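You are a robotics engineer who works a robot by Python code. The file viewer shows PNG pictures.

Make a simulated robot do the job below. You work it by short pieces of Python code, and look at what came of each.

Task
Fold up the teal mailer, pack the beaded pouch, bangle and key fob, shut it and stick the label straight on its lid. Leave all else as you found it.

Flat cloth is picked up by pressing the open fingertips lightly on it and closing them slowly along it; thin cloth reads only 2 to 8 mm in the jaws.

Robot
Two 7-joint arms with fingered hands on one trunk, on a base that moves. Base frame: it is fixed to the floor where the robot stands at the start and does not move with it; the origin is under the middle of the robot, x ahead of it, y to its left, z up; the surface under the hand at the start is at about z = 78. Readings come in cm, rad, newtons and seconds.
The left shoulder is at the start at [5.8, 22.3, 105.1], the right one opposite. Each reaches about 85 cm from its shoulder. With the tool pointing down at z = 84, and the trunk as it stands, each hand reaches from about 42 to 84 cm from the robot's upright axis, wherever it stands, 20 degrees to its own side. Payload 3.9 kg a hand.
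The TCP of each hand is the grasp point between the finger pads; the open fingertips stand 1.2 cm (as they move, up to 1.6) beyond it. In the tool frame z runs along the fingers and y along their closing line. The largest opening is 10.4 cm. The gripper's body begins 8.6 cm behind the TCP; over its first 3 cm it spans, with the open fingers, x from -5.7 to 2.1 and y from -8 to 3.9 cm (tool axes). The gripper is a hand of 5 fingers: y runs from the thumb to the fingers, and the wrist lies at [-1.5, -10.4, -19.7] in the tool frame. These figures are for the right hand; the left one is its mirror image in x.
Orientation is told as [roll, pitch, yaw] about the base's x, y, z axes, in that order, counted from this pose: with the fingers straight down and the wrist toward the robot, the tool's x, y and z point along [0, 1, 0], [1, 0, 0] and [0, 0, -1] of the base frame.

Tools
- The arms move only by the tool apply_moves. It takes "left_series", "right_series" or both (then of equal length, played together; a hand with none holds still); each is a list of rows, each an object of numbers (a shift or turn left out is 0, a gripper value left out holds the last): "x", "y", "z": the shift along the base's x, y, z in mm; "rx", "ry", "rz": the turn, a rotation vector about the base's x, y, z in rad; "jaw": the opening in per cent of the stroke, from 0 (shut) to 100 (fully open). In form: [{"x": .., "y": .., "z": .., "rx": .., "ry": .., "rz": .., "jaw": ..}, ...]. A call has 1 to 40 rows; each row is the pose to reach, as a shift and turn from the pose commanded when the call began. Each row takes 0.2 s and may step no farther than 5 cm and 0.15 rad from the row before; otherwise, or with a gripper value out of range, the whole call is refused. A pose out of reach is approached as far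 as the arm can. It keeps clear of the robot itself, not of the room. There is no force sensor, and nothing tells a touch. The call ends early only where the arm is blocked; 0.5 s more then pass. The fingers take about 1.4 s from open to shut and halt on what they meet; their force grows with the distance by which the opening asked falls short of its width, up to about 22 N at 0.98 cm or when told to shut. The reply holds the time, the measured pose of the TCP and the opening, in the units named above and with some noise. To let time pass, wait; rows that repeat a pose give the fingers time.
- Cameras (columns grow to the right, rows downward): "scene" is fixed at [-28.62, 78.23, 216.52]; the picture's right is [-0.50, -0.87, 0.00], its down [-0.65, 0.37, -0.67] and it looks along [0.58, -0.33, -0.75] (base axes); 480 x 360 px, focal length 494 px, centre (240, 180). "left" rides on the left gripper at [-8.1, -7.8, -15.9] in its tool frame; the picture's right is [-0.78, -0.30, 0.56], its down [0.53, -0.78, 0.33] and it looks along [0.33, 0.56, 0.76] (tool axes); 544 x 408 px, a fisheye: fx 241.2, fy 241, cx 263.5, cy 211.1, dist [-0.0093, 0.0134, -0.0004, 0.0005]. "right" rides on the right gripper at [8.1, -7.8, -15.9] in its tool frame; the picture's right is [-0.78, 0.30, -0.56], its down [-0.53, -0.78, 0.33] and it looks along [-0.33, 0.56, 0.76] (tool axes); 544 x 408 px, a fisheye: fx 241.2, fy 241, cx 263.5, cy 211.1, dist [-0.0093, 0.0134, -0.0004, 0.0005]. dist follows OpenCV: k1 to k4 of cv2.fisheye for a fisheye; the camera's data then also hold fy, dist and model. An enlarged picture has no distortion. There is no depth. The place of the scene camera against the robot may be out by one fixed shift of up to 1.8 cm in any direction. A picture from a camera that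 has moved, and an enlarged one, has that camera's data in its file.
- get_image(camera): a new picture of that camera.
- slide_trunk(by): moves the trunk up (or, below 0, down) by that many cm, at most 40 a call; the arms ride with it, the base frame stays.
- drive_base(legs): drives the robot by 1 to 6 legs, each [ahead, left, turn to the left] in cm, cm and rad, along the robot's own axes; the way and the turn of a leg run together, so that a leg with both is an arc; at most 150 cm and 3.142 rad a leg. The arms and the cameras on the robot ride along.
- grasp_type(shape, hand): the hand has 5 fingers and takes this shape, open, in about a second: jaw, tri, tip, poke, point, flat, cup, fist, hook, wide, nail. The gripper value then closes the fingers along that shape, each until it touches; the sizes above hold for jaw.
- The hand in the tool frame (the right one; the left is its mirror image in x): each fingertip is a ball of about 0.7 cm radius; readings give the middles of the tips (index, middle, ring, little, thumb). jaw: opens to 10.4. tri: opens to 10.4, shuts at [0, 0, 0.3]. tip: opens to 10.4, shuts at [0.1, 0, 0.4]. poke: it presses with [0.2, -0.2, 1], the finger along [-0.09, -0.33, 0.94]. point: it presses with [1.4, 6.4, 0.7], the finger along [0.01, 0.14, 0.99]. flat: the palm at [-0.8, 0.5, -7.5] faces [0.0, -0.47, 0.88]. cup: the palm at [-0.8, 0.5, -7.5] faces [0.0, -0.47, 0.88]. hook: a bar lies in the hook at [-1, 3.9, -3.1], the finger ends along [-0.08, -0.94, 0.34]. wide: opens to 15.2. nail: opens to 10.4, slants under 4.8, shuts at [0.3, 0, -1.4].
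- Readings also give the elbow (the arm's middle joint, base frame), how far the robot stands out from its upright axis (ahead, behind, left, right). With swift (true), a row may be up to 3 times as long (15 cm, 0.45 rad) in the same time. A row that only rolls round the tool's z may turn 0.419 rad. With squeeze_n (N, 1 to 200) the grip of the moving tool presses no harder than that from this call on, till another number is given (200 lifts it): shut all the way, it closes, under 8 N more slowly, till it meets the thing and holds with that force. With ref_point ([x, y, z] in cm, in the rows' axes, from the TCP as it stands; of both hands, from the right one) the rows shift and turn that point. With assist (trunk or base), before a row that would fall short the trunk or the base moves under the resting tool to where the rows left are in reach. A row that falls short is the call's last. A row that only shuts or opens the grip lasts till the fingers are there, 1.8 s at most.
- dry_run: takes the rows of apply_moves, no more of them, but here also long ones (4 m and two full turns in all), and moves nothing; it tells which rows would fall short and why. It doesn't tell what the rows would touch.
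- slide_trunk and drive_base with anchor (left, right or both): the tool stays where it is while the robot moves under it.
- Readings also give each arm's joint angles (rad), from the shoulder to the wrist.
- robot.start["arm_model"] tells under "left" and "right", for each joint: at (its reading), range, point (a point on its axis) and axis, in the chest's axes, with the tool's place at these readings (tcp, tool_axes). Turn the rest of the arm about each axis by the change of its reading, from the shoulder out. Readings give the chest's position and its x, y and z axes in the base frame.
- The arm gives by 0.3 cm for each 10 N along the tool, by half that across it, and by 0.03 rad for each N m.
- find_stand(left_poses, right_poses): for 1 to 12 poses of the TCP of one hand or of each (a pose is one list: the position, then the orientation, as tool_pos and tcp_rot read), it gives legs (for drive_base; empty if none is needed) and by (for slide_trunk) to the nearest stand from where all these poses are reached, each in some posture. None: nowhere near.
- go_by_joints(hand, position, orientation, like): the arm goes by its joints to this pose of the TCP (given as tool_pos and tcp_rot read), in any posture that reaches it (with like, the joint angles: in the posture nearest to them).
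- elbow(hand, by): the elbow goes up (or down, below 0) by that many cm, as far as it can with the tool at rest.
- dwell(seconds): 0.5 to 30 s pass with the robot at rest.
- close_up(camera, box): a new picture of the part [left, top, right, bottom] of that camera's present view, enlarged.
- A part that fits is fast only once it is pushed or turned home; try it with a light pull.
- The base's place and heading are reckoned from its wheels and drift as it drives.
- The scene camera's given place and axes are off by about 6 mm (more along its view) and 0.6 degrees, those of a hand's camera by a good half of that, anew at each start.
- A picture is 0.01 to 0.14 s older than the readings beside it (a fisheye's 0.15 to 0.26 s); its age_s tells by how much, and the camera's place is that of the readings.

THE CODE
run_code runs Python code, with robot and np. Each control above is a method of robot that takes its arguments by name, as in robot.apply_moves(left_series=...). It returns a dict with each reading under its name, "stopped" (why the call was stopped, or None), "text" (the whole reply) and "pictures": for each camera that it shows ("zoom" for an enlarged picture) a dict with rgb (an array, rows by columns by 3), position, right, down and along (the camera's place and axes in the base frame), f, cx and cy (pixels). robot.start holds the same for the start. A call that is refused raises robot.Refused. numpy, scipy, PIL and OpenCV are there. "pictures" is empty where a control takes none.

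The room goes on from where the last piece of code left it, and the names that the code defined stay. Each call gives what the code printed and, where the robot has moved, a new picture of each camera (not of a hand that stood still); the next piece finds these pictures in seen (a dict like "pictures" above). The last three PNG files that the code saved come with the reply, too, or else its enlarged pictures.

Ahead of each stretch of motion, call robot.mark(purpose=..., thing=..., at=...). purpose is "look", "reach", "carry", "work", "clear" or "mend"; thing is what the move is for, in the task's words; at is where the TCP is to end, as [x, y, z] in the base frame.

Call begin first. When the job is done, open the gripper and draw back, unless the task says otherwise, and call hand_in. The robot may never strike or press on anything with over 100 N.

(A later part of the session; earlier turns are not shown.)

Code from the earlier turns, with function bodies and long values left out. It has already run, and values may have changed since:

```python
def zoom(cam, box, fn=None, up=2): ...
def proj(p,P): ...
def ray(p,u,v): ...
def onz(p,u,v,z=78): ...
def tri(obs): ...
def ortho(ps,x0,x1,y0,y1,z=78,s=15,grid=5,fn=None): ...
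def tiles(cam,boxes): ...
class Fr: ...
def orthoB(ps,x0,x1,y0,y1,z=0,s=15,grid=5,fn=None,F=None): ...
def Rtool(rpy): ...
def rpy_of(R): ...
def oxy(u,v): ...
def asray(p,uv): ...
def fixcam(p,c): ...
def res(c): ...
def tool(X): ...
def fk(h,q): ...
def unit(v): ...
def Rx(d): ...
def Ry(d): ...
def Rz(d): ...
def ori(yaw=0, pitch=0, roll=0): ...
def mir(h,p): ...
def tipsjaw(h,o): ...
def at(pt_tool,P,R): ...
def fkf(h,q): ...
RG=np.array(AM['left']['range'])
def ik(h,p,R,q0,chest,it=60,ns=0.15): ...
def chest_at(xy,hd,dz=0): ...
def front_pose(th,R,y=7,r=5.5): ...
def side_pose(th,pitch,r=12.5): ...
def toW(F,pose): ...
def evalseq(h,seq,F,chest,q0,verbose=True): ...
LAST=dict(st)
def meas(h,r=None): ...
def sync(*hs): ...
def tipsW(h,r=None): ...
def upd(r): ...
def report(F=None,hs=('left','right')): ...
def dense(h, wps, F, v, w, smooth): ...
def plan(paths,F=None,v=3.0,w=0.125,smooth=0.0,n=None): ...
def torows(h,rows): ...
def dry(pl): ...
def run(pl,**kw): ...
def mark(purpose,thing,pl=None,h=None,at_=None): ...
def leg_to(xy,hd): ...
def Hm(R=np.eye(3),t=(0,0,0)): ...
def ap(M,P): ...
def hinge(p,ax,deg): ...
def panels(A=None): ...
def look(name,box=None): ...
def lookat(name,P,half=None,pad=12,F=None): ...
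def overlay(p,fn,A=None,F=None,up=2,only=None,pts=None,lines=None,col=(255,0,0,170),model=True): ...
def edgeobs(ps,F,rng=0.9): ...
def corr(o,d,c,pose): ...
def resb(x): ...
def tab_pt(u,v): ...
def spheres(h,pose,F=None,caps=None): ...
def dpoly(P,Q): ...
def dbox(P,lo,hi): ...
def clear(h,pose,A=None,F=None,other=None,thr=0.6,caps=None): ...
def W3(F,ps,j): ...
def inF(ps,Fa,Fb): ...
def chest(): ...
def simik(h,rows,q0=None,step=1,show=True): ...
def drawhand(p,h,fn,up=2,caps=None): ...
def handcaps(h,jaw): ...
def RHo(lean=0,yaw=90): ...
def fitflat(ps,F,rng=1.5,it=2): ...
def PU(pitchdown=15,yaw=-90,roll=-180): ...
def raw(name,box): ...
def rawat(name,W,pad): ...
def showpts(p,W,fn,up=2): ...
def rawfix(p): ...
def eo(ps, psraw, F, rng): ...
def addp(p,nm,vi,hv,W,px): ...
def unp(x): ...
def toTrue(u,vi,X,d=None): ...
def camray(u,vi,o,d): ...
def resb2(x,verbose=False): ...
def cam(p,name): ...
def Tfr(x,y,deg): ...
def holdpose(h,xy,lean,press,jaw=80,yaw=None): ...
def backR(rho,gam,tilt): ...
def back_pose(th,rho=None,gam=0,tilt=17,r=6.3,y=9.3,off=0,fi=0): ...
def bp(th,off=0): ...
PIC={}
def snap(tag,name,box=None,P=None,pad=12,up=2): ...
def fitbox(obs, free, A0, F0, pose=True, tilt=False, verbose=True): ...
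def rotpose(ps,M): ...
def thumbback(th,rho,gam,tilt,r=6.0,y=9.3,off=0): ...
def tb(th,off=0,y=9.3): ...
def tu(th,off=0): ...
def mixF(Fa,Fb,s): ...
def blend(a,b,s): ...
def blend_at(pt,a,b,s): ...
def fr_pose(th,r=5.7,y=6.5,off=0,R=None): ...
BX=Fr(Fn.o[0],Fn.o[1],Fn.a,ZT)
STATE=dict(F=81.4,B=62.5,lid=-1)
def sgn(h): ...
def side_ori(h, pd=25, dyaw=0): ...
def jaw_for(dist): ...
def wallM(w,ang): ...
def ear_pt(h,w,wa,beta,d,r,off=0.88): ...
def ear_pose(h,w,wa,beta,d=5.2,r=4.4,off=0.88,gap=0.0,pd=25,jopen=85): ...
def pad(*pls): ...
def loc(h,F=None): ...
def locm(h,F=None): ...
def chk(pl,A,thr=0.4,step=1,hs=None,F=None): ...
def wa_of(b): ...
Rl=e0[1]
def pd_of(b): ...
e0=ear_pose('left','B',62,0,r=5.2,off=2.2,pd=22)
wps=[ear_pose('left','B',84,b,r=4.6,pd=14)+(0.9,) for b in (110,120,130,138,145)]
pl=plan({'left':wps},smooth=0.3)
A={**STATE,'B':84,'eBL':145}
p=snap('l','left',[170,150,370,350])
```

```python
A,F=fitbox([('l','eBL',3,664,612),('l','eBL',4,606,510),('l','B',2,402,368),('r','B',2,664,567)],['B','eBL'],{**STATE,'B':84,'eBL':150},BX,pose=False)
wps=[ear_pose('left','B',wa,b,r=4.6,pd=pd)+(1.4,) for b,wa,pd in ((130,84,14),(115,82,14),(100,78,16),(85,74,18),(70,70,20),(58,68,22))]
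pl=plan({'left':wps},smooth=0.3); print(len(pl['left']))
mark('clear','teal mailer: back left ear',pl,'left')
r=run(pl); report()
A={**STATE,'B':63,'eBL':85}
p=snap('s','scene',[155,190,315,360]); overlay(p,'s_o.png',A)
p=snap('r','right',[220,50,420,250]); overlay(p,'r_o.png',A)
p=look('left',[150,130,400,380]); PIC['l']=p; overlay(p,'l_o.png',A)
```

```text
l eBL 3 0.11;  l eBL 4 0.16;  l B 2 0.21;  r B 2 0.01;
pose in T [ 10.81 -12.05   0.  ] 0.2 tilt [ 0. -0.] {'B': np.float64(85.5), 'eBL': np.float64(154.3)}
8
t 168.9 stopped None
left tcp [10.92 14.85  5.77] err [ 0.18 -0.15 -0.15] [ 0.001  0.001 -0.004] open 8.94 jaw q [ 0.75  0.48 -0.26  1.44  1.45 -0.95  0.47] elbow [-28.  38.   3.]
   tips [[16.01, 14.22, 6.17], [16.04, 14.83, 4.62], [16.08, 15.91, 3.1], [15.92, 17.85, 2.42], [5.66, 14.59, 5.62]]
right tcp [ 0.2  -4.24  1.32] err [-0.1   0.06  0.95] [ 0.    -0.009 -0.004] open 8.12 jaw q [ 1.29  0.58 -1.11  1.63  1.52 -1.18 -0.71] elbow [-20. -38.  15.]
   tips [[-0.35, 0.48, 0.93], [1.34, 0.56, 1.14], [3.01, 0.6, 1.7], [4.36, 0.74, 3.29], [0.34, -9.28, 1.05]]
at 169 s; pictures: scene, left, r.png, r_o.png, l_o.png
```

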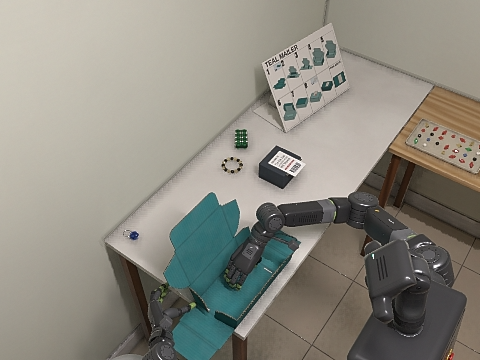

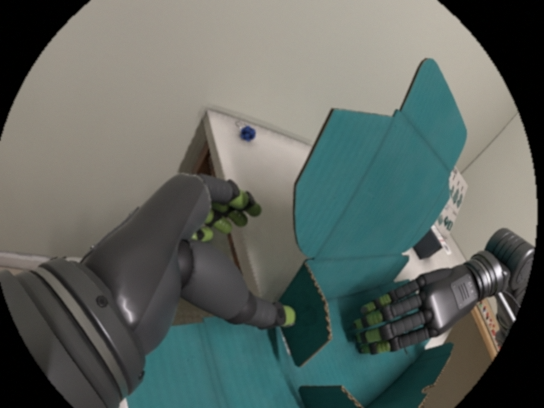

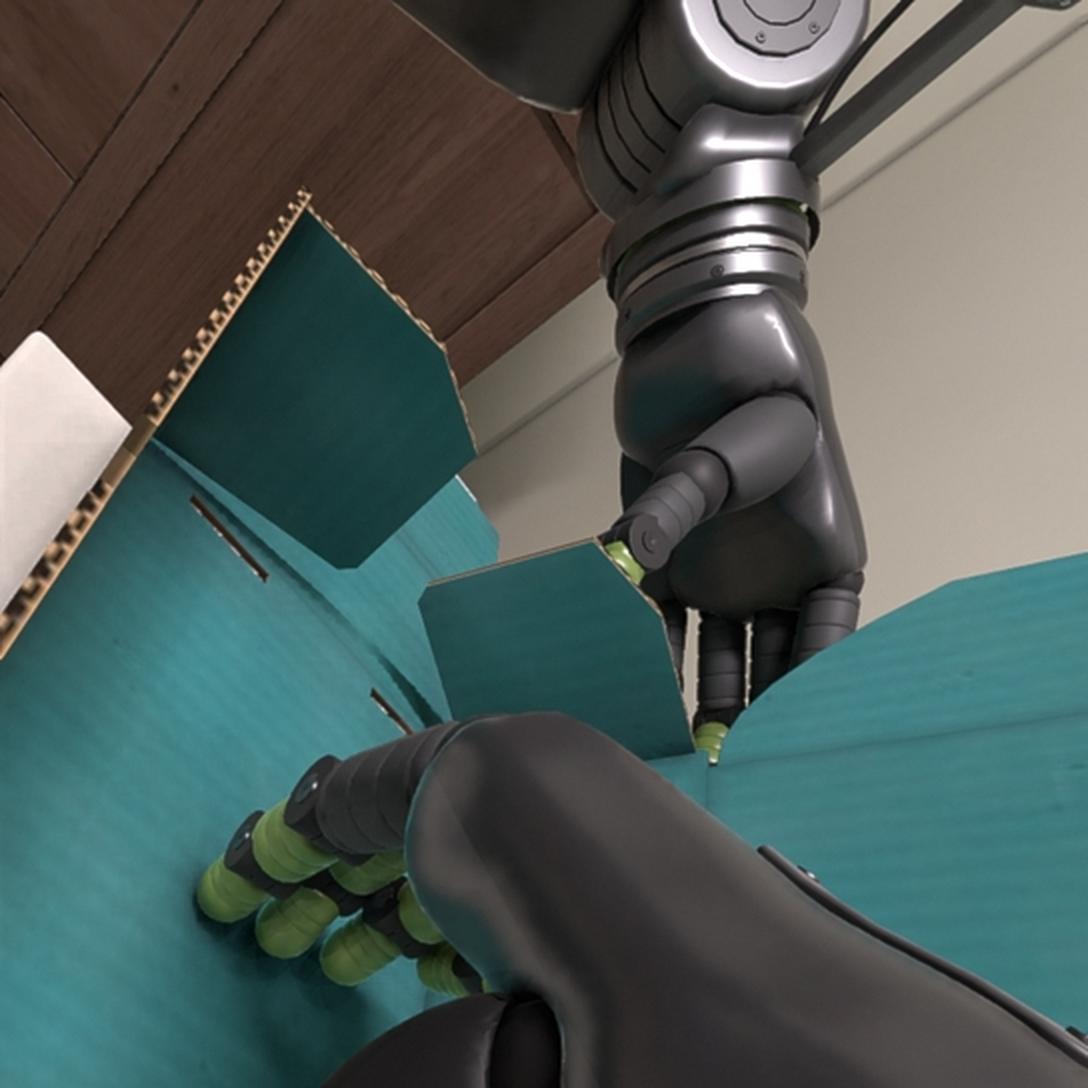

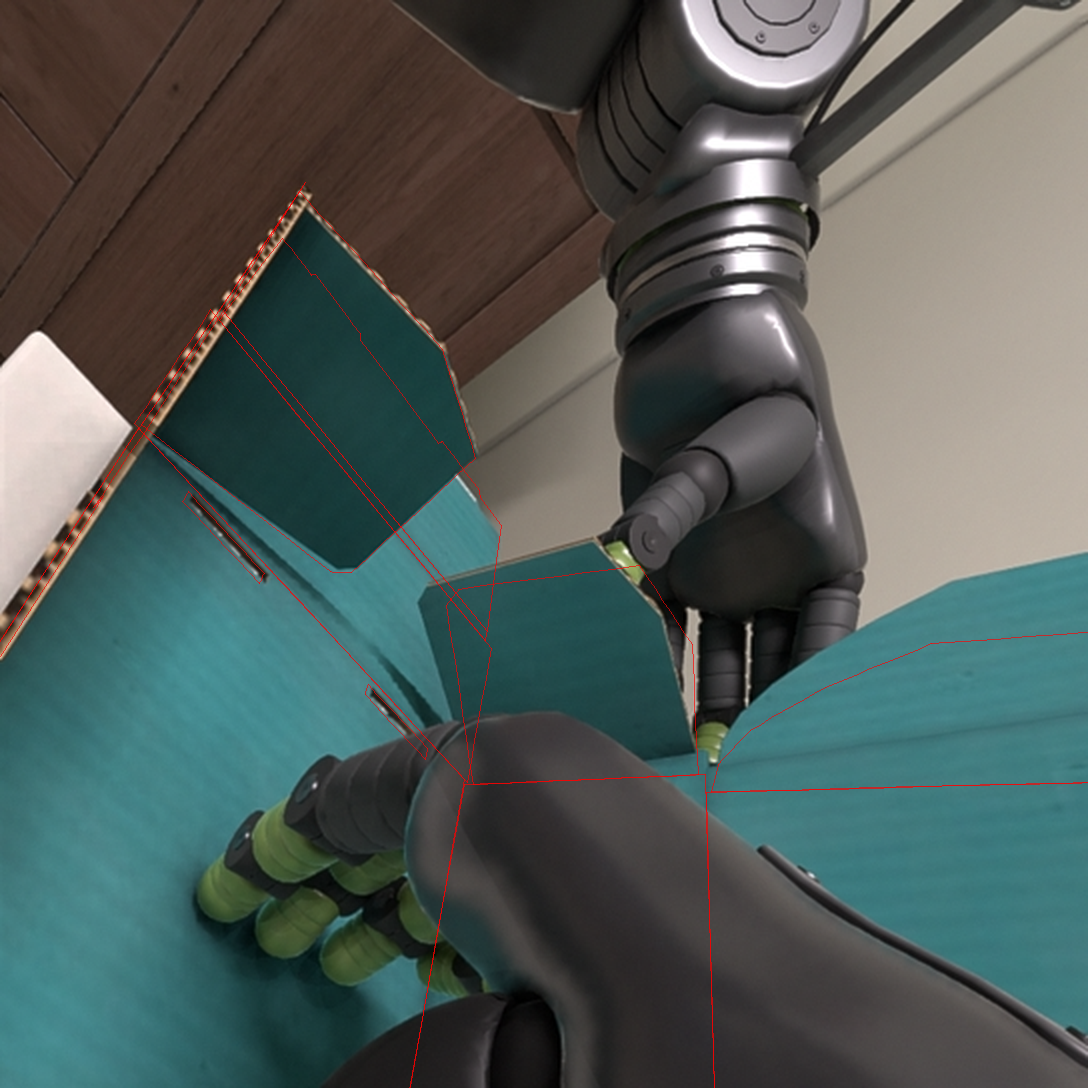

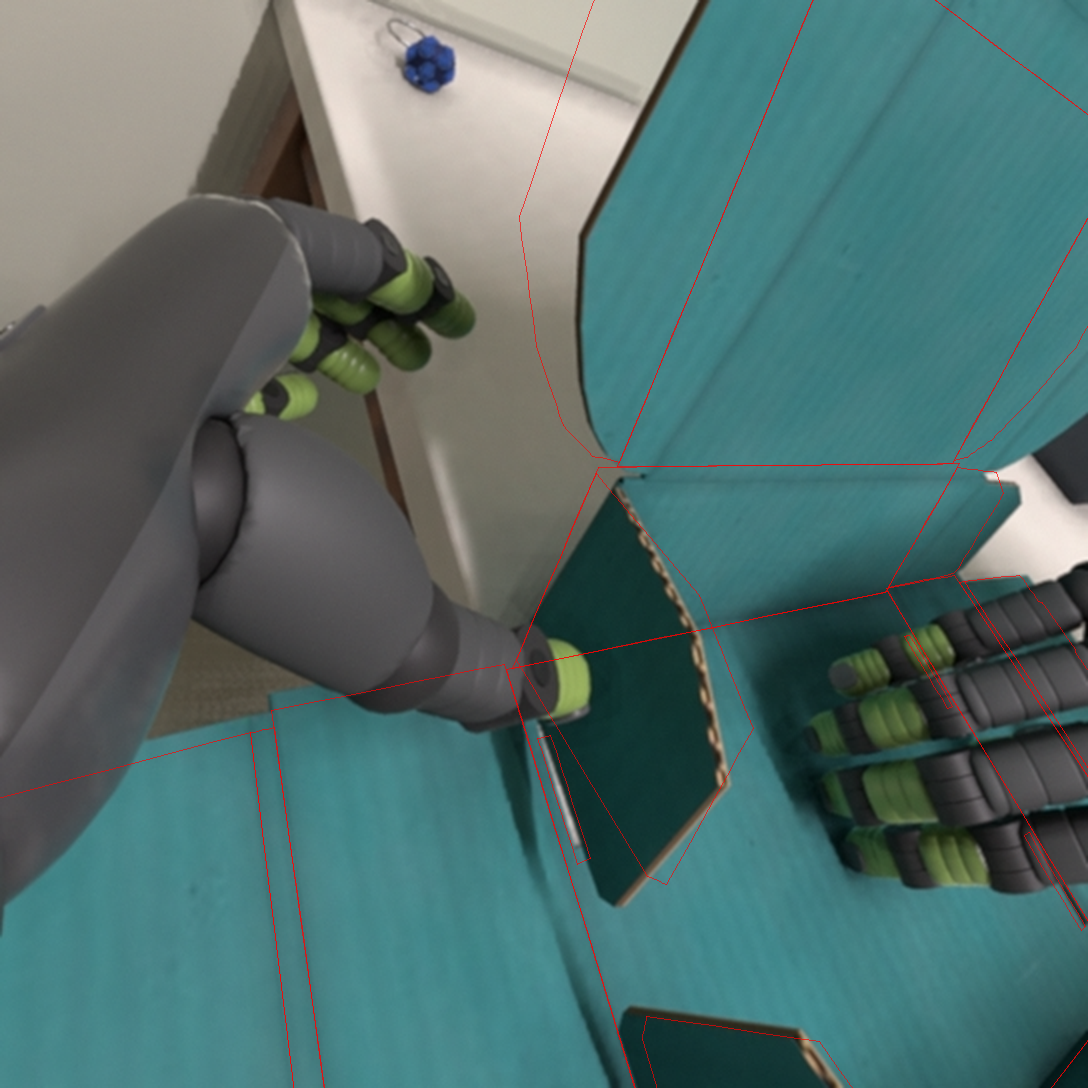

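```python
A,F=fitbox([('r','eBL',3,597,540),('r','eBL',2,430,585),('r','B',2,700,752),('r','dL',4,953,581),('r','eFL',2,357,567),('r','eFL',3,478,452),('r','F',2,305,190)],['B','eBL','lid','F','eFL'],{**STATE,'B':70,'eBL':85},BX,pose=False)
A1=A
p=snap('s','scene',[155,190,315,360]); overlay(p,'s_o.png',A)
p=snap('r','right',[220,50,420,250]); overlay(p,'r_o.png',A)
print(p.keys())
```

```text
r eBL 3 0.04;  r eBL 2 0.06;  r B 2 0.12;  r dL 4 0.27;  r eFL 2 0.12;  r eFL 3 0.05;  r F 2 0.12;
pose in T [ 10.82 -12.05   0.  ] 0.2 tilt [ 0. -0.] {'B': np.float64(70.8), 'eBL': np.float64(80.8), 'lid': np.float64(2.0), 'F': np.float64(82.0), 'eFL': np.float64(82.8)}
dict_keys(['position', 'right', 'down', 'along', 'f', 'cx', 'cy', 'age_s', 'rgb'])
at 169 s; pictures: s_o.png, r.png, r_o.png
```

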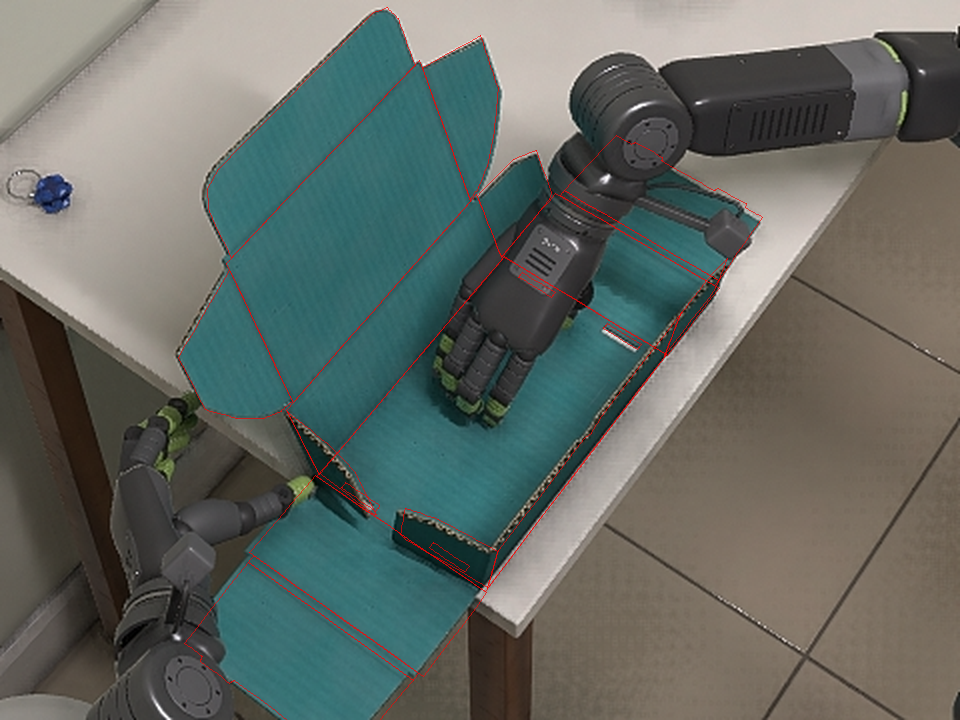

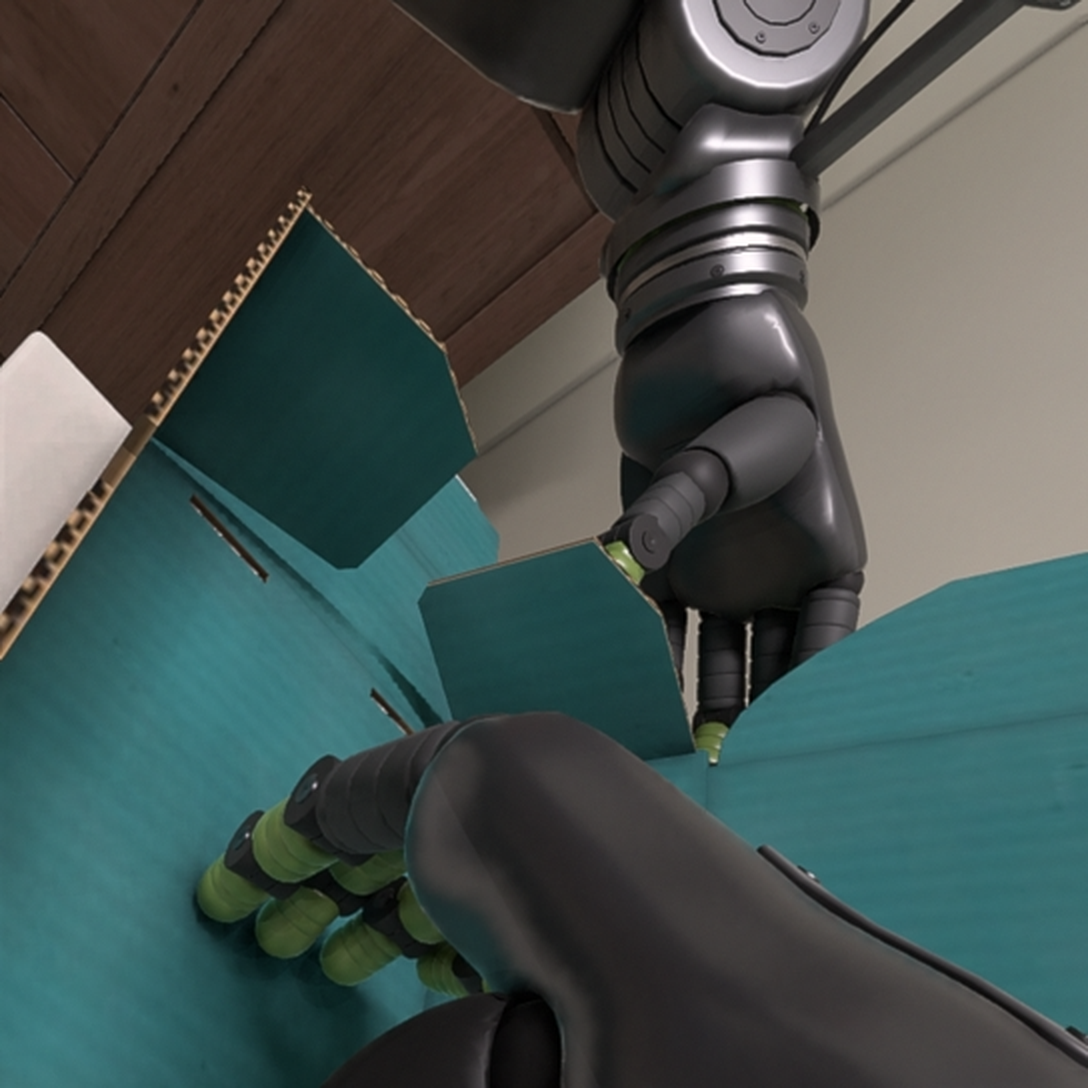

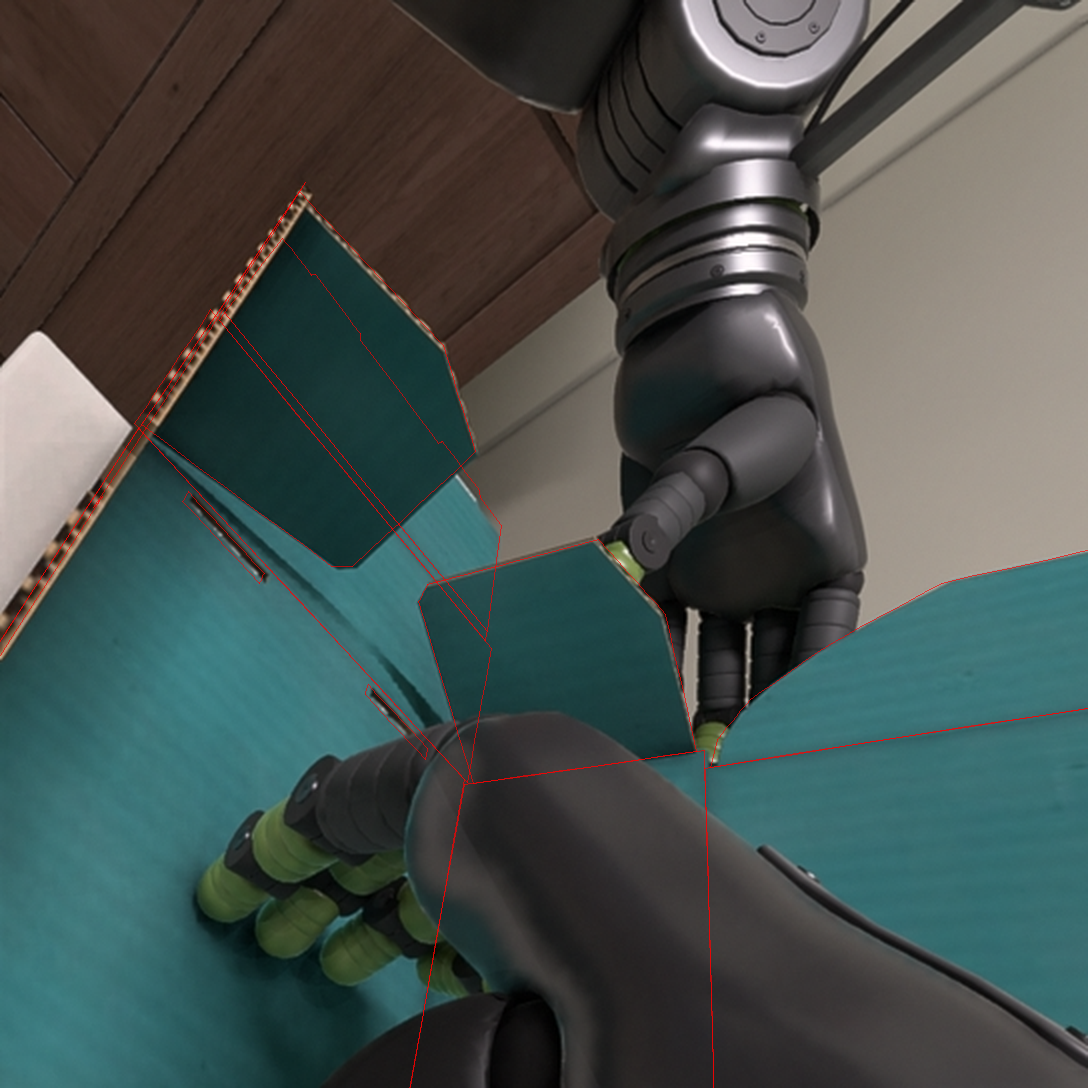

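```python
from scipy.optimize import minimize
STATE.update(F=82,eFL=83,B=71,eBL=81,lid=2)
I3=Fr(0,0,0,0)
def chain(th):
    a=np.cumsum(np.radians(th)); P=[np.array([11.55,0.1])]
    for L,t in zip((7.3,0.6,7.2),a): P.append(P[-1]+L*np.array([np.cos(t),np.sin(t)]))
    return np.array(P)
def segd(S,a,b):
    d=b-a; t=np.clip((S-a)@d/(d@d),0,1); return np.linalg.norm(S-a-t[:,None]*d,axis=1),t
LAWS={'lin':lambda t:0.5*t*t/90,
      'mid':lambda t:0.35*(abs(t)+12*np.exp(-abs(t)/12))+0.65*0.5*t*t/90,
      'sat':lambda t:0.85*(abs(t)+8*np.exp(-abs(t)/8))+0.15*0.5*t*t/90}
def sim2(seq,law,h='left',sub=5,th0=(-1,0,0)):
    th=np.array(th0,float); out=[]; W=LAWS[law]; s=1 if h=='left' else -1
    for k in range(len(seq)):
        for u in (np.linspace(0,1,sub+1)[1:] if k else [1]):
            a=seq[max(k-1,0)]; b=seq[k]; p,R=blend(a,b,u); j=a[2]*(1-u)+b[2]*u
            N,P,r=spheres(h,(p,R,j),I3); m=abs(P[:,0])<7.6; S=P[m][:,1:]*[s,1]; r=r[m]; N=np.array(N)[m]
            def pen(th):
                C=chain(th); return np.array([np.maximum(0,r+0.09-segd(S,C[i],C[i+1])[0]) for i in range(3)]),C
            def E(th):
                q,C=pen(th); return sum(W(t) for t in th)+400*(q**2).sum()+5*max(0,th[0]-91)**2+100*max(0,0.19-C[3,1])**2*(C[3,0]<11.5)
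            th=minimize(E,th,method='SLSQP',bounds=[(t-8,t+8) for t in th],options=dict(maxiter=60,ftol=1e-7)).x
        q,C=pen(th); con=[]
        for i in (0,2):
            for g in ('f','t','p'):
                mm=np.array([n[0]==g for n in N]); 
                if q[i][mm].max()>1e-3:
                    z=np.where(mm)[0][q[i][mm].argmax()]; con.append(f"{'o' if i==0 else 'i'}:{N[z]}@{segd(S[z:z+1],C[i],C[i+1])[1][0]*7.25:.1f}")
        out.append((th.copy(),C,con))
    return out
def two(h,th1,phi,d,hh,x=-0.6,off=0.85,offt=0.85):
    s=1 if h=='left' else -1
    C=chain([th1,phi/2,phi/2]); a=np.radians(th1+phi); t=np.radians(th1)
    Pf=C[2]+d*np.array([np.cos(a),np.sin(a)])+off*np.array([np.sin(a),-np.cos(a)])
    Pt=C[0]+hh*np.array([np.cos(t),np.sin(t)])+offt*np.array([np.sin(t),-np.cos(t)])
    return Pf,Pt
def fpose(h,Pf,pitch,jaw,x=-0.6):
    s=1 if h=='left' else -1; tp=tipsjaw(h,jaw*0.104); R=ori(-90*s,pitch); pt=tp[1].copy(); pt[0]=0
    return at(pt,[x,s*Pf[0],Pf[1]],R)+(jaw,)
def tpose(h,Pf,Pt,x=-0.6):
    v=Pf-Pt; jaw=jaw_for(np.linalg.norm(v)); pitch=np.degrees(np.arctan2(v[1],-v[0]))+np.degrees(0.15/np.linalg.norm(v))
    return fpose(h,Pf,pitch,jaw,x),pitch
for th1,phi,d,hh in [(60,30,4.5,5),(75,25,4.5,5),(85,25,4.5,5),(90,35,4.5,5),(90,60,4.5,5),(90,90,4.5,5),(90,120,4.5,4.5),(90,150,4.5,3.8),(90,170,4.5,3.2),(90,180,4.5,3.0)]:
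    Pf,Pt=two('left',th1,phi,d,hh); ps,pi=tpose('left',Pf,Pt); print(th1,phi,Pf.round(1),Pt.round(1),round(pi),round(ps[2]),ps[0].round(1),clear('left',W3(BX,ps,ps[2]),{**STATE,'B':80,'oL':th1,'sL':phi/2,'iL':phi/2},other=(*meas('right'),80),thr=0.3))
```

```text
60 30 [16.2 11.5] [14.8  4. ] 102 59 [-0.6 15.8  7.7] ['oL:td -0.0', 'iL:f1d -0.0']
75 25 [13.5 12.3] [13.7  4.7] 90 59 [-0.6 13.9  8.6] ['oL:td -0.0', 'iL:f1d -0.0']
85 25 [11.4 12.5] [12.8  5. ] 80 59 [-0.6 12.4  8.8] ['eFL:td -0.0', 'oL:td -0.0', 'iL:f1d -0.0']
90 35 [ 9.5 12.1] [12.4  5.1] 69 59 [-0.6 11.2  8.8] ['eFL:td -0.3', 'oL:td -0.0', 'iL:f1d -0.0']
90 60 [ 7.8 10.9] [12.4  5.1] 53 57 [-0.6 10.3  8.2] ['eFL:td -0.3', 'oL:td -0.0', 'iL:f1d -0.0']
90 90 [6.6 8.7] [12.4  5.1] 33 51 [-0.6  9.7  7.2] ['eFL:td -0.3', 'oL:td -0.0', 'iL:f1d -0.0']
90 120 [6.7 6.2] [12.4  4.6] 17 43 [-0.6  9.6  5.7] ['eFL:td -0.4', 'oL:td -0.0', 'iL:f1d -0.0']
90 150 [8.  4.1] [12.4  3.9] 4 28 [-0.6 10.2  4.3] ['eFL:td -0.5', 'oL:td -0.0', 'iL:f1d -0.0']
90 170 [9.3 3.2] [12.4  3.3] 0 15 [-0.6 10.8  3.6] ['eFL:td -0.5', 'oL:td -0.0', 'iL:f1d -0.0']
90 180 [10.1  2.9] [12.4  3.1] -1 8 [-0.6 11.2  3.3] ['eFL:td -0.5', 'oL:td -0.0', 'iL:f1d -0.0']
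at 169 s; pictures: none, as the robot has not moved
```

```python
def rollseq(h,d=4.3):
    seq=[]
    for Pf,pi,j in [((23.8,-2.2),72,55),((23.8,-0.9),72,55),((23.3,2.0),74,55),((22.0,5.2),76,55),((20.0,8.0),80,55),((17.8,10.0),84,56),((15.5,11.3),87,57)]:
        seq.append(fpose(h,np.array(Pf),pi,j))
    for th1,phi,hh in [(77,28,5),(85,28,5),(90,38,5),(90,60,5),(90,75,5),(90,90,5),(90,105,4.8),(90,120,4.5),(90,135,4.2),(90,150,3.8),(90,165,3.4),(90,180,3.1)]:
        seq.append(tpose(h,*two(h,th1,phi,d,hh))[0])
    return seq
seq=rollseq('left')
for law in LAWS:
    print(law)
    for (th,C,con),ps in zip(sim2(seq,law,sub=4),seq): print('  ',th.round(0),C[3].round(1),con)
```

```text
lin
   [1. 1. 1.] [26.6  0.6] []
   [4. 2. 2.] [26.5  1.9] []
   [-0. -0. -0.] [26.6  0.1] []
   [-0. -0. -0.] [26.6  0.1] []
   [9. 2. 2.] [26.4  3. ] []
   [27.  1. -0.] [24.9  7.1] []
   [ 52. -21.  -8.] [23.2  9. ] ['i:f3p@7.2', 'i:palm0@7.2']
   [ 77. -34. -34.] [20.7  8.8] ['o:td@5.0', 'i:palm2@7.2']
   [ 85. -34. -34.] [19.4 10. ] ['o:td@5.0', 'i:palm2@7.2']
   [ 90. -33. -32.] [18.4 11. ] ['o:td@5.0', 'i:palm0@7.2']
   [ 92. -15. -42.] [17.4 12. ] ['i:t0@7.2', 'i:palm0@7.2']
   [ 93.  17. -68.] [16.4 12.7] ['i:t0@7.2', 'i:palm0@7.2']
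   [ 94.  49. -93.] [15.3 13.2] ['i:t0@7.2', 'i:palm2@7.2']
   [  95.   81. -120.] [14.4 13.3] ['i:t0@7.2', 'i:palm2@7.2']
   [  97.  113. -149.] [13.8 13.3] ['i:t0@7.2', 'i:palm0@7.2']
   [  98.  124. -160.] [13.5 13.3] ['i:t0@7.2', 'i:palm2@7.2']
   [  90.   92. -174.] [18.1  8.3] ['o:td@3.8', 'i:t1@3.1']
   [  90.   60. -154.] [18.3  7.1] ['o:td@3.3', 'i:t1@3.0']
   [  90.   28. -132.] [18.3  6.2] ['o:td@3.0', 'i:t1@3.1']
mid
   [1. 1. 1.] [26.6  0.6] []
   [5. 2. 2.] [26.5  1.9] []
   [13.  5.  4.] [25.9  4.7] ['i:f1m@5.7']
   [26.  7.  6.] [24.2  8.1] ['i:f1d@3.7']
   [42.  9.  7.] [21.2 11.5] ['i:f1d@3.6']
   [55. 11.  9.] [17.9 13.6] ['i:f1d@3.8']
   [66. 14. 11.] [14.6 14.6] ['i:f1d@4.0']
   [77. 15. 12.] [11.3 14.8] ['o:td@5.0', 'i:f1d@4.3']
   [85. 15. 12.] [ 9.2 14.6] ['o:td@5.0', 'i:f1d@4.3']
   [90. 21. 17.] [ 6.9 13.7] ['i:f1d@4.3']
   [91. 32. 26.] [ 4.9 11.6] ['i:f1d@4.2']
   [90. 41. 33.] [4.2 9.7] ['o:td@5.0', 'i:f1d@4.3']
   [90. 49. 40.] [3.8 7.8] ['o:td@5.0', 'i:f1d@4.2']
   [90. 57. 48.] [4.  5.8] ['o:td@4.8', 'i:f1d@4.2']
   [90. 64. 56.] [4.8 4. ] ['o:td@4.5', 'i:f1d@4.2']
   [90. 71. 64.] [5.9 2.5] ['o:td@4.2', 'i:f1d@4.3']
   [90. 78. 73.] [7.4 1.3] ['o:td@3.7', 'i:f1d@4.3']
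   [90. 84. 81.] [9.1 0.5] ['o:td@3.3', 'i:f1d@4.3']
   [90. 90. 90.] [11.   0.2] ['o:td@3.0', 'i:f0d@4.3']
sat
   [1. 1. 1.] [26.6  0.6] []
   [5. 2. 2.] [26.5  1.9] ['i:f1m@7.2']
   [ 3. -0. -0.] [26.6  0.9] []
   [-0.  0.  0.] [26.6  0.1] []
   [-2. -1. -1.] [26.6 -0.5] []
   [0. 0. 0.] [26.6  0.1] []
   [0. 0. 0.] [26.6  0.1] []
   [-0. -0. -0.] [26.6  0. ] []
   [0. 0. 0.] [26.6  0.1] []
   [0. 0. 0.] [26.6  0.1] []
   [0. 0. 0.] [26.6  0.1] []
   [0. 0. 0.] [26.6  0.1] []
   [0. 0. 0.] [26.6  0.1] []
   [0. 0. 0.] [26.6  0.1] []
   [0. 0. 0.] [26.6  0.1] []
   [0. 0. 0.] [26.6  0.1] []
   [0. 0. 0.] [26.6  0.1] []
   [0. 0. 0.] [26.6  0.1] []
   [0. 0. 0.] [26.6  0.1] []
at 169 s; pictures: none, as the robot has not moved
```

```python
def sim2(seq,law,h='left',sub=8,th0=(-1,0,0)):
    th=np.array(th0,float); out=[]; W=LAWS[law]; s=1 if h=='left' else -1
    for k in range(len(seq)):
        for u in (np.linspace(0,1,sub+1)[1:] if k else [1]):
            a=seq[max(k-1,0)]; b=seq[k]; p,R=blend(a,b,u); j=a[2]*(1-u)+b[2]*u
            N,P,r=spheres(h,(p,R,j),I3); m=abs(P[:,0])<7.6; S=P[m][:,1:]*[s,1]; r=r[m]; N=np.array(N)[m]
            def pen(th):
                C=chain(th); return np.array([np.maximum(0,r+0.09-segd(S,C[i],C[i+1])[0]) for i in range(3)]),C
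            def E(th):
                q,C=pen(th); return sum(W(t) for t in th)+300*(q**2).sum()+5*max(0,th[0]-91)**2+100*max(0,0.19-C[3,1])**2*(C[3,0]<11.5)
            for it in range(6):
                t1=minimize(E,th,method='L-BFGS-B',bounds=[(t-1,t+1) for t in th],options=dict(maxiter=15)).x; d=abs(t1-th).max(); th=t1
                if d<0.9: break
        q,C=pen(th); con=[]
        for i in (0,2):
            for g in ('f','t','p'):
                mm=np.array([n[0]==g for n in N]); 
                if q[i][mm].max()>1e-3:
                    z=np.where(mm)[0][q[i][mm].argmax()]; con.append(f"{'o' if i==0 else 'i'}:{N[z]}@{segd(S[z:z+1],C[i],C[i+1])[1][0]*7.25:.1f}")
        out.append((th.copy(),C,con))
    return out
for law in ('lin','sat'):
    print(law)
    for (th,C,con),ps in zip(sim2(seq[:12],law,sub=10),seq): print('  ',th.round(0),C[3].round(1),con)
```

```text
lin
   [1. 1. 1.] [26.6  0.6] []
   [4. 2. 2.] [26.5  1.9] []
   [12.  6.  5.] [25.9  4.7] []
   [24.  9.  8.] [24.1  8.2] ['i:f1d@3.7']
   [38. 15. 13.] [20.7 11.6] ['i:f1d@3.7']
   [47. 21. 19.] [17.1 13.2] ['i:f1d@4.1']
   [52. 29. 26.] [13.9 13.3] ['i:f1d@4.9']
   [77. 15. 13.] [11.3 14.8] ['o:td@5.0', 'i:f1d@4.3']
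   [85. 15. 13.] [ 9.2 14.6] ['o:td@5.0', 'i:f1d@4.3']
   [90. 20. 18.] [ 6.9 13.6] ['o:td@5.0', 'i:f1d@4.3']
   [90. 32. 28.] [ 5.  11.5] ['o:td@5.0', 'i:f1d@4.3']
   [90. 39. 35.] [4.2 9.7] ['o:td@5.0', 'i:f1d@4.3']
sat
   [1. 1. 1.] [26.6  0.6] []
   [5. 2. 2.] [26.5  1.9] ['i:f1m@7.2']
   [13.  5.  4.] [25.9  4.7] ['i:f1m@5.7']
   [27.  5.  4.] [24.3  8.1] ['i:f1m@5.6']
   [45.  4.  3.] [21.5 11.4] ['i:f1d@3.6']
   [59.  4.  3.] [18.3 13.5] ['i:f1d@3.7']
   [71.  5.  5.] [15.1 14.7] ['i:f1d@3.9']
   [84.  5.  5.] [11.8 15.1] ['i:f1d@4.2']
   [91.  7.  6.] [ 9.6 15. ] ['i:f1d@4.2']
   [91. 21. 14.] [ 6.9 13.8] ['i:f1d@4.3']
   [91. 38. 19.] [ 4.9 11.7] ['i:f1d@4.2']
   [91. 51. 21.] [4.1 9.9] ['i:f1d@4.2']
at 169 s; pictures: none, as the robot has not moved
```

```python
print(RG.round(2))
def fpose(h,Pf,pitch,jaw,x=-0.6,lean=0):
    s=1 if h=='left' else -1; tp=tipsjaw(h,jaw*0.104); R=ori(-90*s,pitch)@Ry(s*lean); pt=(tp[0]+tp[1])/2
    return at(pt,[x,s*Pf[0],Pf[1]],R)+(jaw,)
def tpose(h,Pf,Pt,x=-0.6,lean=0):
    v=Pf-Pt; jaw=jaw_for(np.linalg.norm(v)); pitch=np.degrees(np.arctan2(v[1],-v[0]))+np.degrees(0.15/np.linalg.norm(v))
    return fpose(h,Pf,pitch,jaw,x,lean),pitch
def rollseq(h,d=4.3,lean=(0,0),x=-0.6):
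    seq=[]
    for Pf,pi,j in [((23.8,-2.6),50,55),((23.8,-0.9),52,55),((23.3,2.0),58,55),((22.0,5.2),66,55),((20.0,8.0),73,55),((17.8,10.0),79,56),((15.5,11.3),83,57)]:
        seq.append(fpose(h,np.array(Pf),pi,j,x,lean[0]))
    for th1,phi,hh in [(78,32,5),(85,32,5),(90,40,5),(90,60,5),(90,75,5),(90,90,5),(90,105,4.8),(90,120,4.5),(90,135,4.2),(90,150,3.8),(90,165,3.4),(90,180,3.1)]:
        seq.append(tpose(h,*two(h,th1,phi,d,hh),x,np.interp(phi,[40,120],lean))[0])
    return seq
ch=chest()
for ln in (0,20,35):
    seq=rollseq('left',lean=(ln,ln/2)); print('lean',ln,'wrist',(seq[6][0]+seq[6][1]@np.array([1.5,-10.4,-19.7])).round(0))
    _=evalseq('left',[('cur',loc('left'))]+[(str(i),s[:2]) for i,s in enumerate(seq) if i%2==0],BX,ch,LAST['left_joint angles'])
```

```text
[[-1.15  2.97]
 [-0.4   2.57]
 [-2.57  2.57]
 [ 0.03  2.51]
 [-2.86  2.86]
 [-2.01  2.01]
 [-3.    3.  ]]
lean 0 wrist [ 1. 37. -0.]
cur    e=0.00 m=0.89(j2) [ 0.74  0.49 -0.26  1.44  1.46 -0.95  0.47] elbow [-18.  26.   4.] wr [11. 22. 12.]
0      e=0.00 m=0.20(j6) [ 0.8   0.55 -0.21  0.79  2.06 -1.81 -1.73] elbow [-17.  28.   6.] wr [11. 36. -0.]
2      e=0.00 m=0.19(j6) [ 0.78  0.54 -0.15  0.85  2.17 -1.82 -1.63] elbow [-18.  28.   5.] wr [11. 36.  1.]
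4      e=0.00 m=0.21(j6) [ 0.71  0.39  0.04  0.98  2.23 -1.79 -1.48] elbow [-18.  23.   2.] wr [11. 31.  0.]
6      e=0.00 m=0.28(j6) [ 0.67  0.22  0.13  1.09  2.24 -1.73 -1.41] elbow [-18.  18.   0.] wr [11. 25. -0.]
8      e=0.00 m=0.41(j6) [ 0.66  0.22  0.04  1.25  2.16 -1.6  -1.36] elbow [-18.  18.  -0.] wr [11. 22.  3.]
10     e=0.00 m=0.55(j6) [ 0.73  0.39 -0.18  1.44  1.98 -1.45 -1.2 ] elbow [-17.  23.   2.] wr [11. 20. 12.]
12     e=0.00 m=0.63(j6) [ 0.88  0.53 -0.43  1.54  1.85 -1.37 -1.03] elbow [-15.  27.   7.] wr [11. 17. 18.]
14     e=0.00 m=0.67(j6) [ 1.06  0.61 -0.7   1.58  1.76 -1.34 -0.9 ] elbow [-13.  29.  11.] wr [11. 14. 21.]
16     e=0.00 m=0.68(j6) [ 1.22  0.65 -0.92  1.59  1.7  -1.33 -0.8 ] elbow [-11.  29.  15.] wr [11. 11. 23.]
18     e=0.00 m=0.69(j6) [ 1.3   0.67 -1.05  1.59  1.69 -1.32 -0.78] elbow [-11.  30.  17.] wr [11. 10. 23.]
lean 20 wrist [-6. 36. -0.]
cur    e=0.00 m=0.89(j2) [ 0.74  0.49 -0.26  1.44  1.46 -0.95  0.47] elbow [-18.  26.   4.] wr [11. 22. 12.]
0      e=0.00 m=0.45(j6) [ 0.48  0.5   0.1   1.19  1.99 -1.55 -1.78] elbow [-25.  27.   0.] wr [ 4. 36. -1.]
2      e=0.00 m=0.44(j6) [ 0.48  0.46  0.17  1.24  2.06 -1.57 -1.67] elbow [-24.  26.  -0.] wr [ 4. 35.  0.]
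4      e=0.00 m=0.47(j6) [ 0.47  0.28  0.27  1.35  2.11 -1.54 -1.53] elbow [-24.  21.  -2.] wr [ 4. 30.  0.]
6      e=0.00 m=0.52(j2) [ 0.45  0.12  0.28  1.44  2.13 -1.46 -1.49] elbow [-24.  16.  -4.] wr [ 4. 24. -0.]
8      e=0.00 m=0.54(j2) [ 0.44  0.14  0.16  1.57  2.03 -1.33 -1.44] elbow [-25.  16.  -4.] wr [ 4. 21.  3.]
10     e=0.00 m=0.76(j2) [ 0.54  0.35 -0.06  1.71  1.82 -1.24 -1.26] elbow [-22.  22.  -1.] wr [ 5. 20. 11.]
12     e=0.00 m=0.76(j4) [ 0.72  0.54 -0.32  1.75  1.68 -1.23 -1.05] elbow [-19.  27.   4.] wr [ 7. 17. 17.]
14     e=0.00 m=0.76(j6) [ 0.95  0.63 -0.61  1.74  1.61 -1.25 -0.9 ] elbow [-15.  29.   9.] wr [ 8. 14. 21.]
16     e=0.00 m=0.76(j6) [ 1.12  0.68 -0.84  1.75  1.54 -1.25 -0.79] elbow [-13.  31.  13.] wr [ 8. 11. 23.]
18     e=0.00 m=0.76(j4) [ 1.22  0.72 -0.99  1.75  1.54 -1.23 -0.76] elbow [-12.  31.  15.] wr [ 8. 10. 23.]
lean 35 wrist [-11.  34.  -1.]
cur    e=0.00 m=0.89(j2) [ 0.74  0.49 -0.26  1.44  1.46 -0.95  0.47] elbow [-18.  26.   4.] wr [11. 22. 12.]
0      e=0.00 m=0.60(j6) [ 0.31  0.39  0.27  1.39  1.93 -1.41 -1.89] elbow [-29.  24.  -2.] wr [-0. 34. -2.]
2      e=0.00 m=0.58(j6) [ 0.33  0.33  0.33  1.45  1.97 -1.42 -1.77] elbow [-29.  22.  -3.] wr [-0. 33. -1.]
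4      e=0.00 m=0.57(j2) [ 0.33  0.17  0.37  1.56  2.04 -1.36 -1.62] elbow [-28.  17.  -4.] wr [-0. 28. -0.]
6      e=0.00 m=0.44(j2) [ 0.31  0.04  0.31  1.64  2.07 -1.25 -1.59] elbow [-29.  13.  -5.] wr [-0. 22. -1.]
8      e=0.00 m=0.48(j2) [ 0.29  0.08  0.17  1.76  1.97 -1.11 -1.57] elbow [-29.  14.  -5.] wr [-0. 19.  3.]
10     e=0.00 m=0.64(j4) [ 0.4   0.32 -0.02  1.87  1.72 -1.06 -1.34] elbow [-26.  21.  -3.] wr [ 1. 19. 10.]
12     e=0.00 m=0.62(j4) [ 0.61  0.53 -0.26  1.89  1.55 -1.11 -1.08] elbow [-21.  27.   2.] wr [ 3. 17. 17.]
14     e=0.00 m=0.67(j4) [ 0.86  0.64 -0.54  1.85  1.49 -1.19 -0.9 ] elbow [-17.  30.   7.] wr [ 5. 14. 21.]
16     e=0.00 m=0.65(j4) [ 1.04  0.7  -0.78  1.86  1.41 -1.2  -0.79] elbow [-15.  31.  11.] wr [ 5. 11. 22.]
18     e=0.00 m=0.65(j4) [ 1.14  0.74 -0.92  1.86  1.4  -1.18 -0.76] elbow [-14.  32.  14.] wr [ 5. 10. 22.]
at 169 s; pictures: none, as the robot has not moved
```

```python
seq=rollseq('left',lean=(12,3),x=-0.8)
l0=loc('left'); s0=seq[0]
pre=fpose('left',np.array([28.6,-2.4]),52,55,-0.8,14)
w1=(np.array([7.5,22.5,6.6]),blend(l0,pre,0.35)[1],70)
w2=(np.array([2.5,29.5,3.0]),blend(l0,pre,0.72)[1],58)
w3=(np.array([-0.3,31.6,-2.6]),blend(l0,pre,0.95)[1],55)
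w4=fpose('left',np.array([27.0,-3.0]),51,55,-0.8,12)
pl=plan({'left':[w1,w2,w3,w4+(2.0,),s0+(1.6,)]},smooth=1.0); print(len(pl['left']))
A={**STATE,'oL':-1.5}
chk(pl,A,thr=1.2); q=simik('left',pl['left']); print(s0[0].round(1))
```

```text
18
13 left ['iL:f0d 1.1']
14 left ['iL:f0m 0.8']
15 left ['iL:f1m -0.0']
16 left ['iL:f1m -0.9']
17 left ['iL:f1m -0.9']
simik left worst margin,row,joint,err (np.float64(0.26), 14, 6, np.float64(0.0)) end q [ 0.58  0.52  0.02  1.06  1.99 -1.66 -1.73]
[-1.1 26.3 -5.1]
at 169 s; pictures: none, as the robot has not moved
```

```python
w3=(np.array([-0.3,31.7,-3.2]),blend(l0,pre,0.95)[1],55)
w4=fpose('left',np.array([27.0,-3.6]),53,55,-0.8,12); s0=fpose('left',np.array([23.8,-3.2]),54,55,-0.8,12)
pl=plan({'left':[w1,w2,w3,w4+(2.0,),s0+(1.6,)]},smooth=1.0); print(len(pl['left']))
chk(pl,A,thr=0.8); simik('left',pl['left'])
mark('reach','teal mailer: left side wall',pl,'left'); r=run(pl); report()
p=snap('r','right',[180,20,420,260]); overlay(p,'r_o.png',STATE)
p=look('left',[100,40,460,400]); PIC['l']=p; overlay(p,'l_o.png',STATE)
```

```text
18
15 left ['iL:f1m 0.6']
16 left ['iL:f1m -0.4']
17 left ['iL:f1m -0.7']
simik left worst margin,row,joint,err (np.float64(0.24), 14, 6, np.float64(0.0)) end q [ 0.6   0.49  0.04  0.98  2.02 -1.7  -1.78]
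t 172.9 stopped None
left tcp [-0.92 26.05 -6.12] err [ 0.2  -0.1  -0.22] [ 0.009 -0.002 -0.   ] open 5.81 jaw q [ 0.6   0.47  0.07  0.99  1.97 -1.71 -1.77] elbow [-32.  38.   1.]
   tips [[-1.4, 23.52, -3.59], [0.3, 23.76, -3.36], [1.74, 24.37, -2.75], [3.0, 25.42, -1.81], [-0.84, 27.99, -9.27]]
right tcp [ 0.19 -4.22  1.32] err [-0.11  0.08  0.95] [ 0.    -0.007 -0.008] open 8.13 jaw q [ 1.28  0.58 -1.11  1.63  1.52 -1.18 -0.71] elbow [-20. -38.  15.]
   tips [[-0.35, 0.5, 0.93], [1.35, 0.57, 1.14], [3.01, 0.61, 1.7], [4.37, 0.74, 3.28], [0.28, -9.37, 1.03]]
at 173 s; pictures: scene, left, r.png, r_o.png, l_o.png
```

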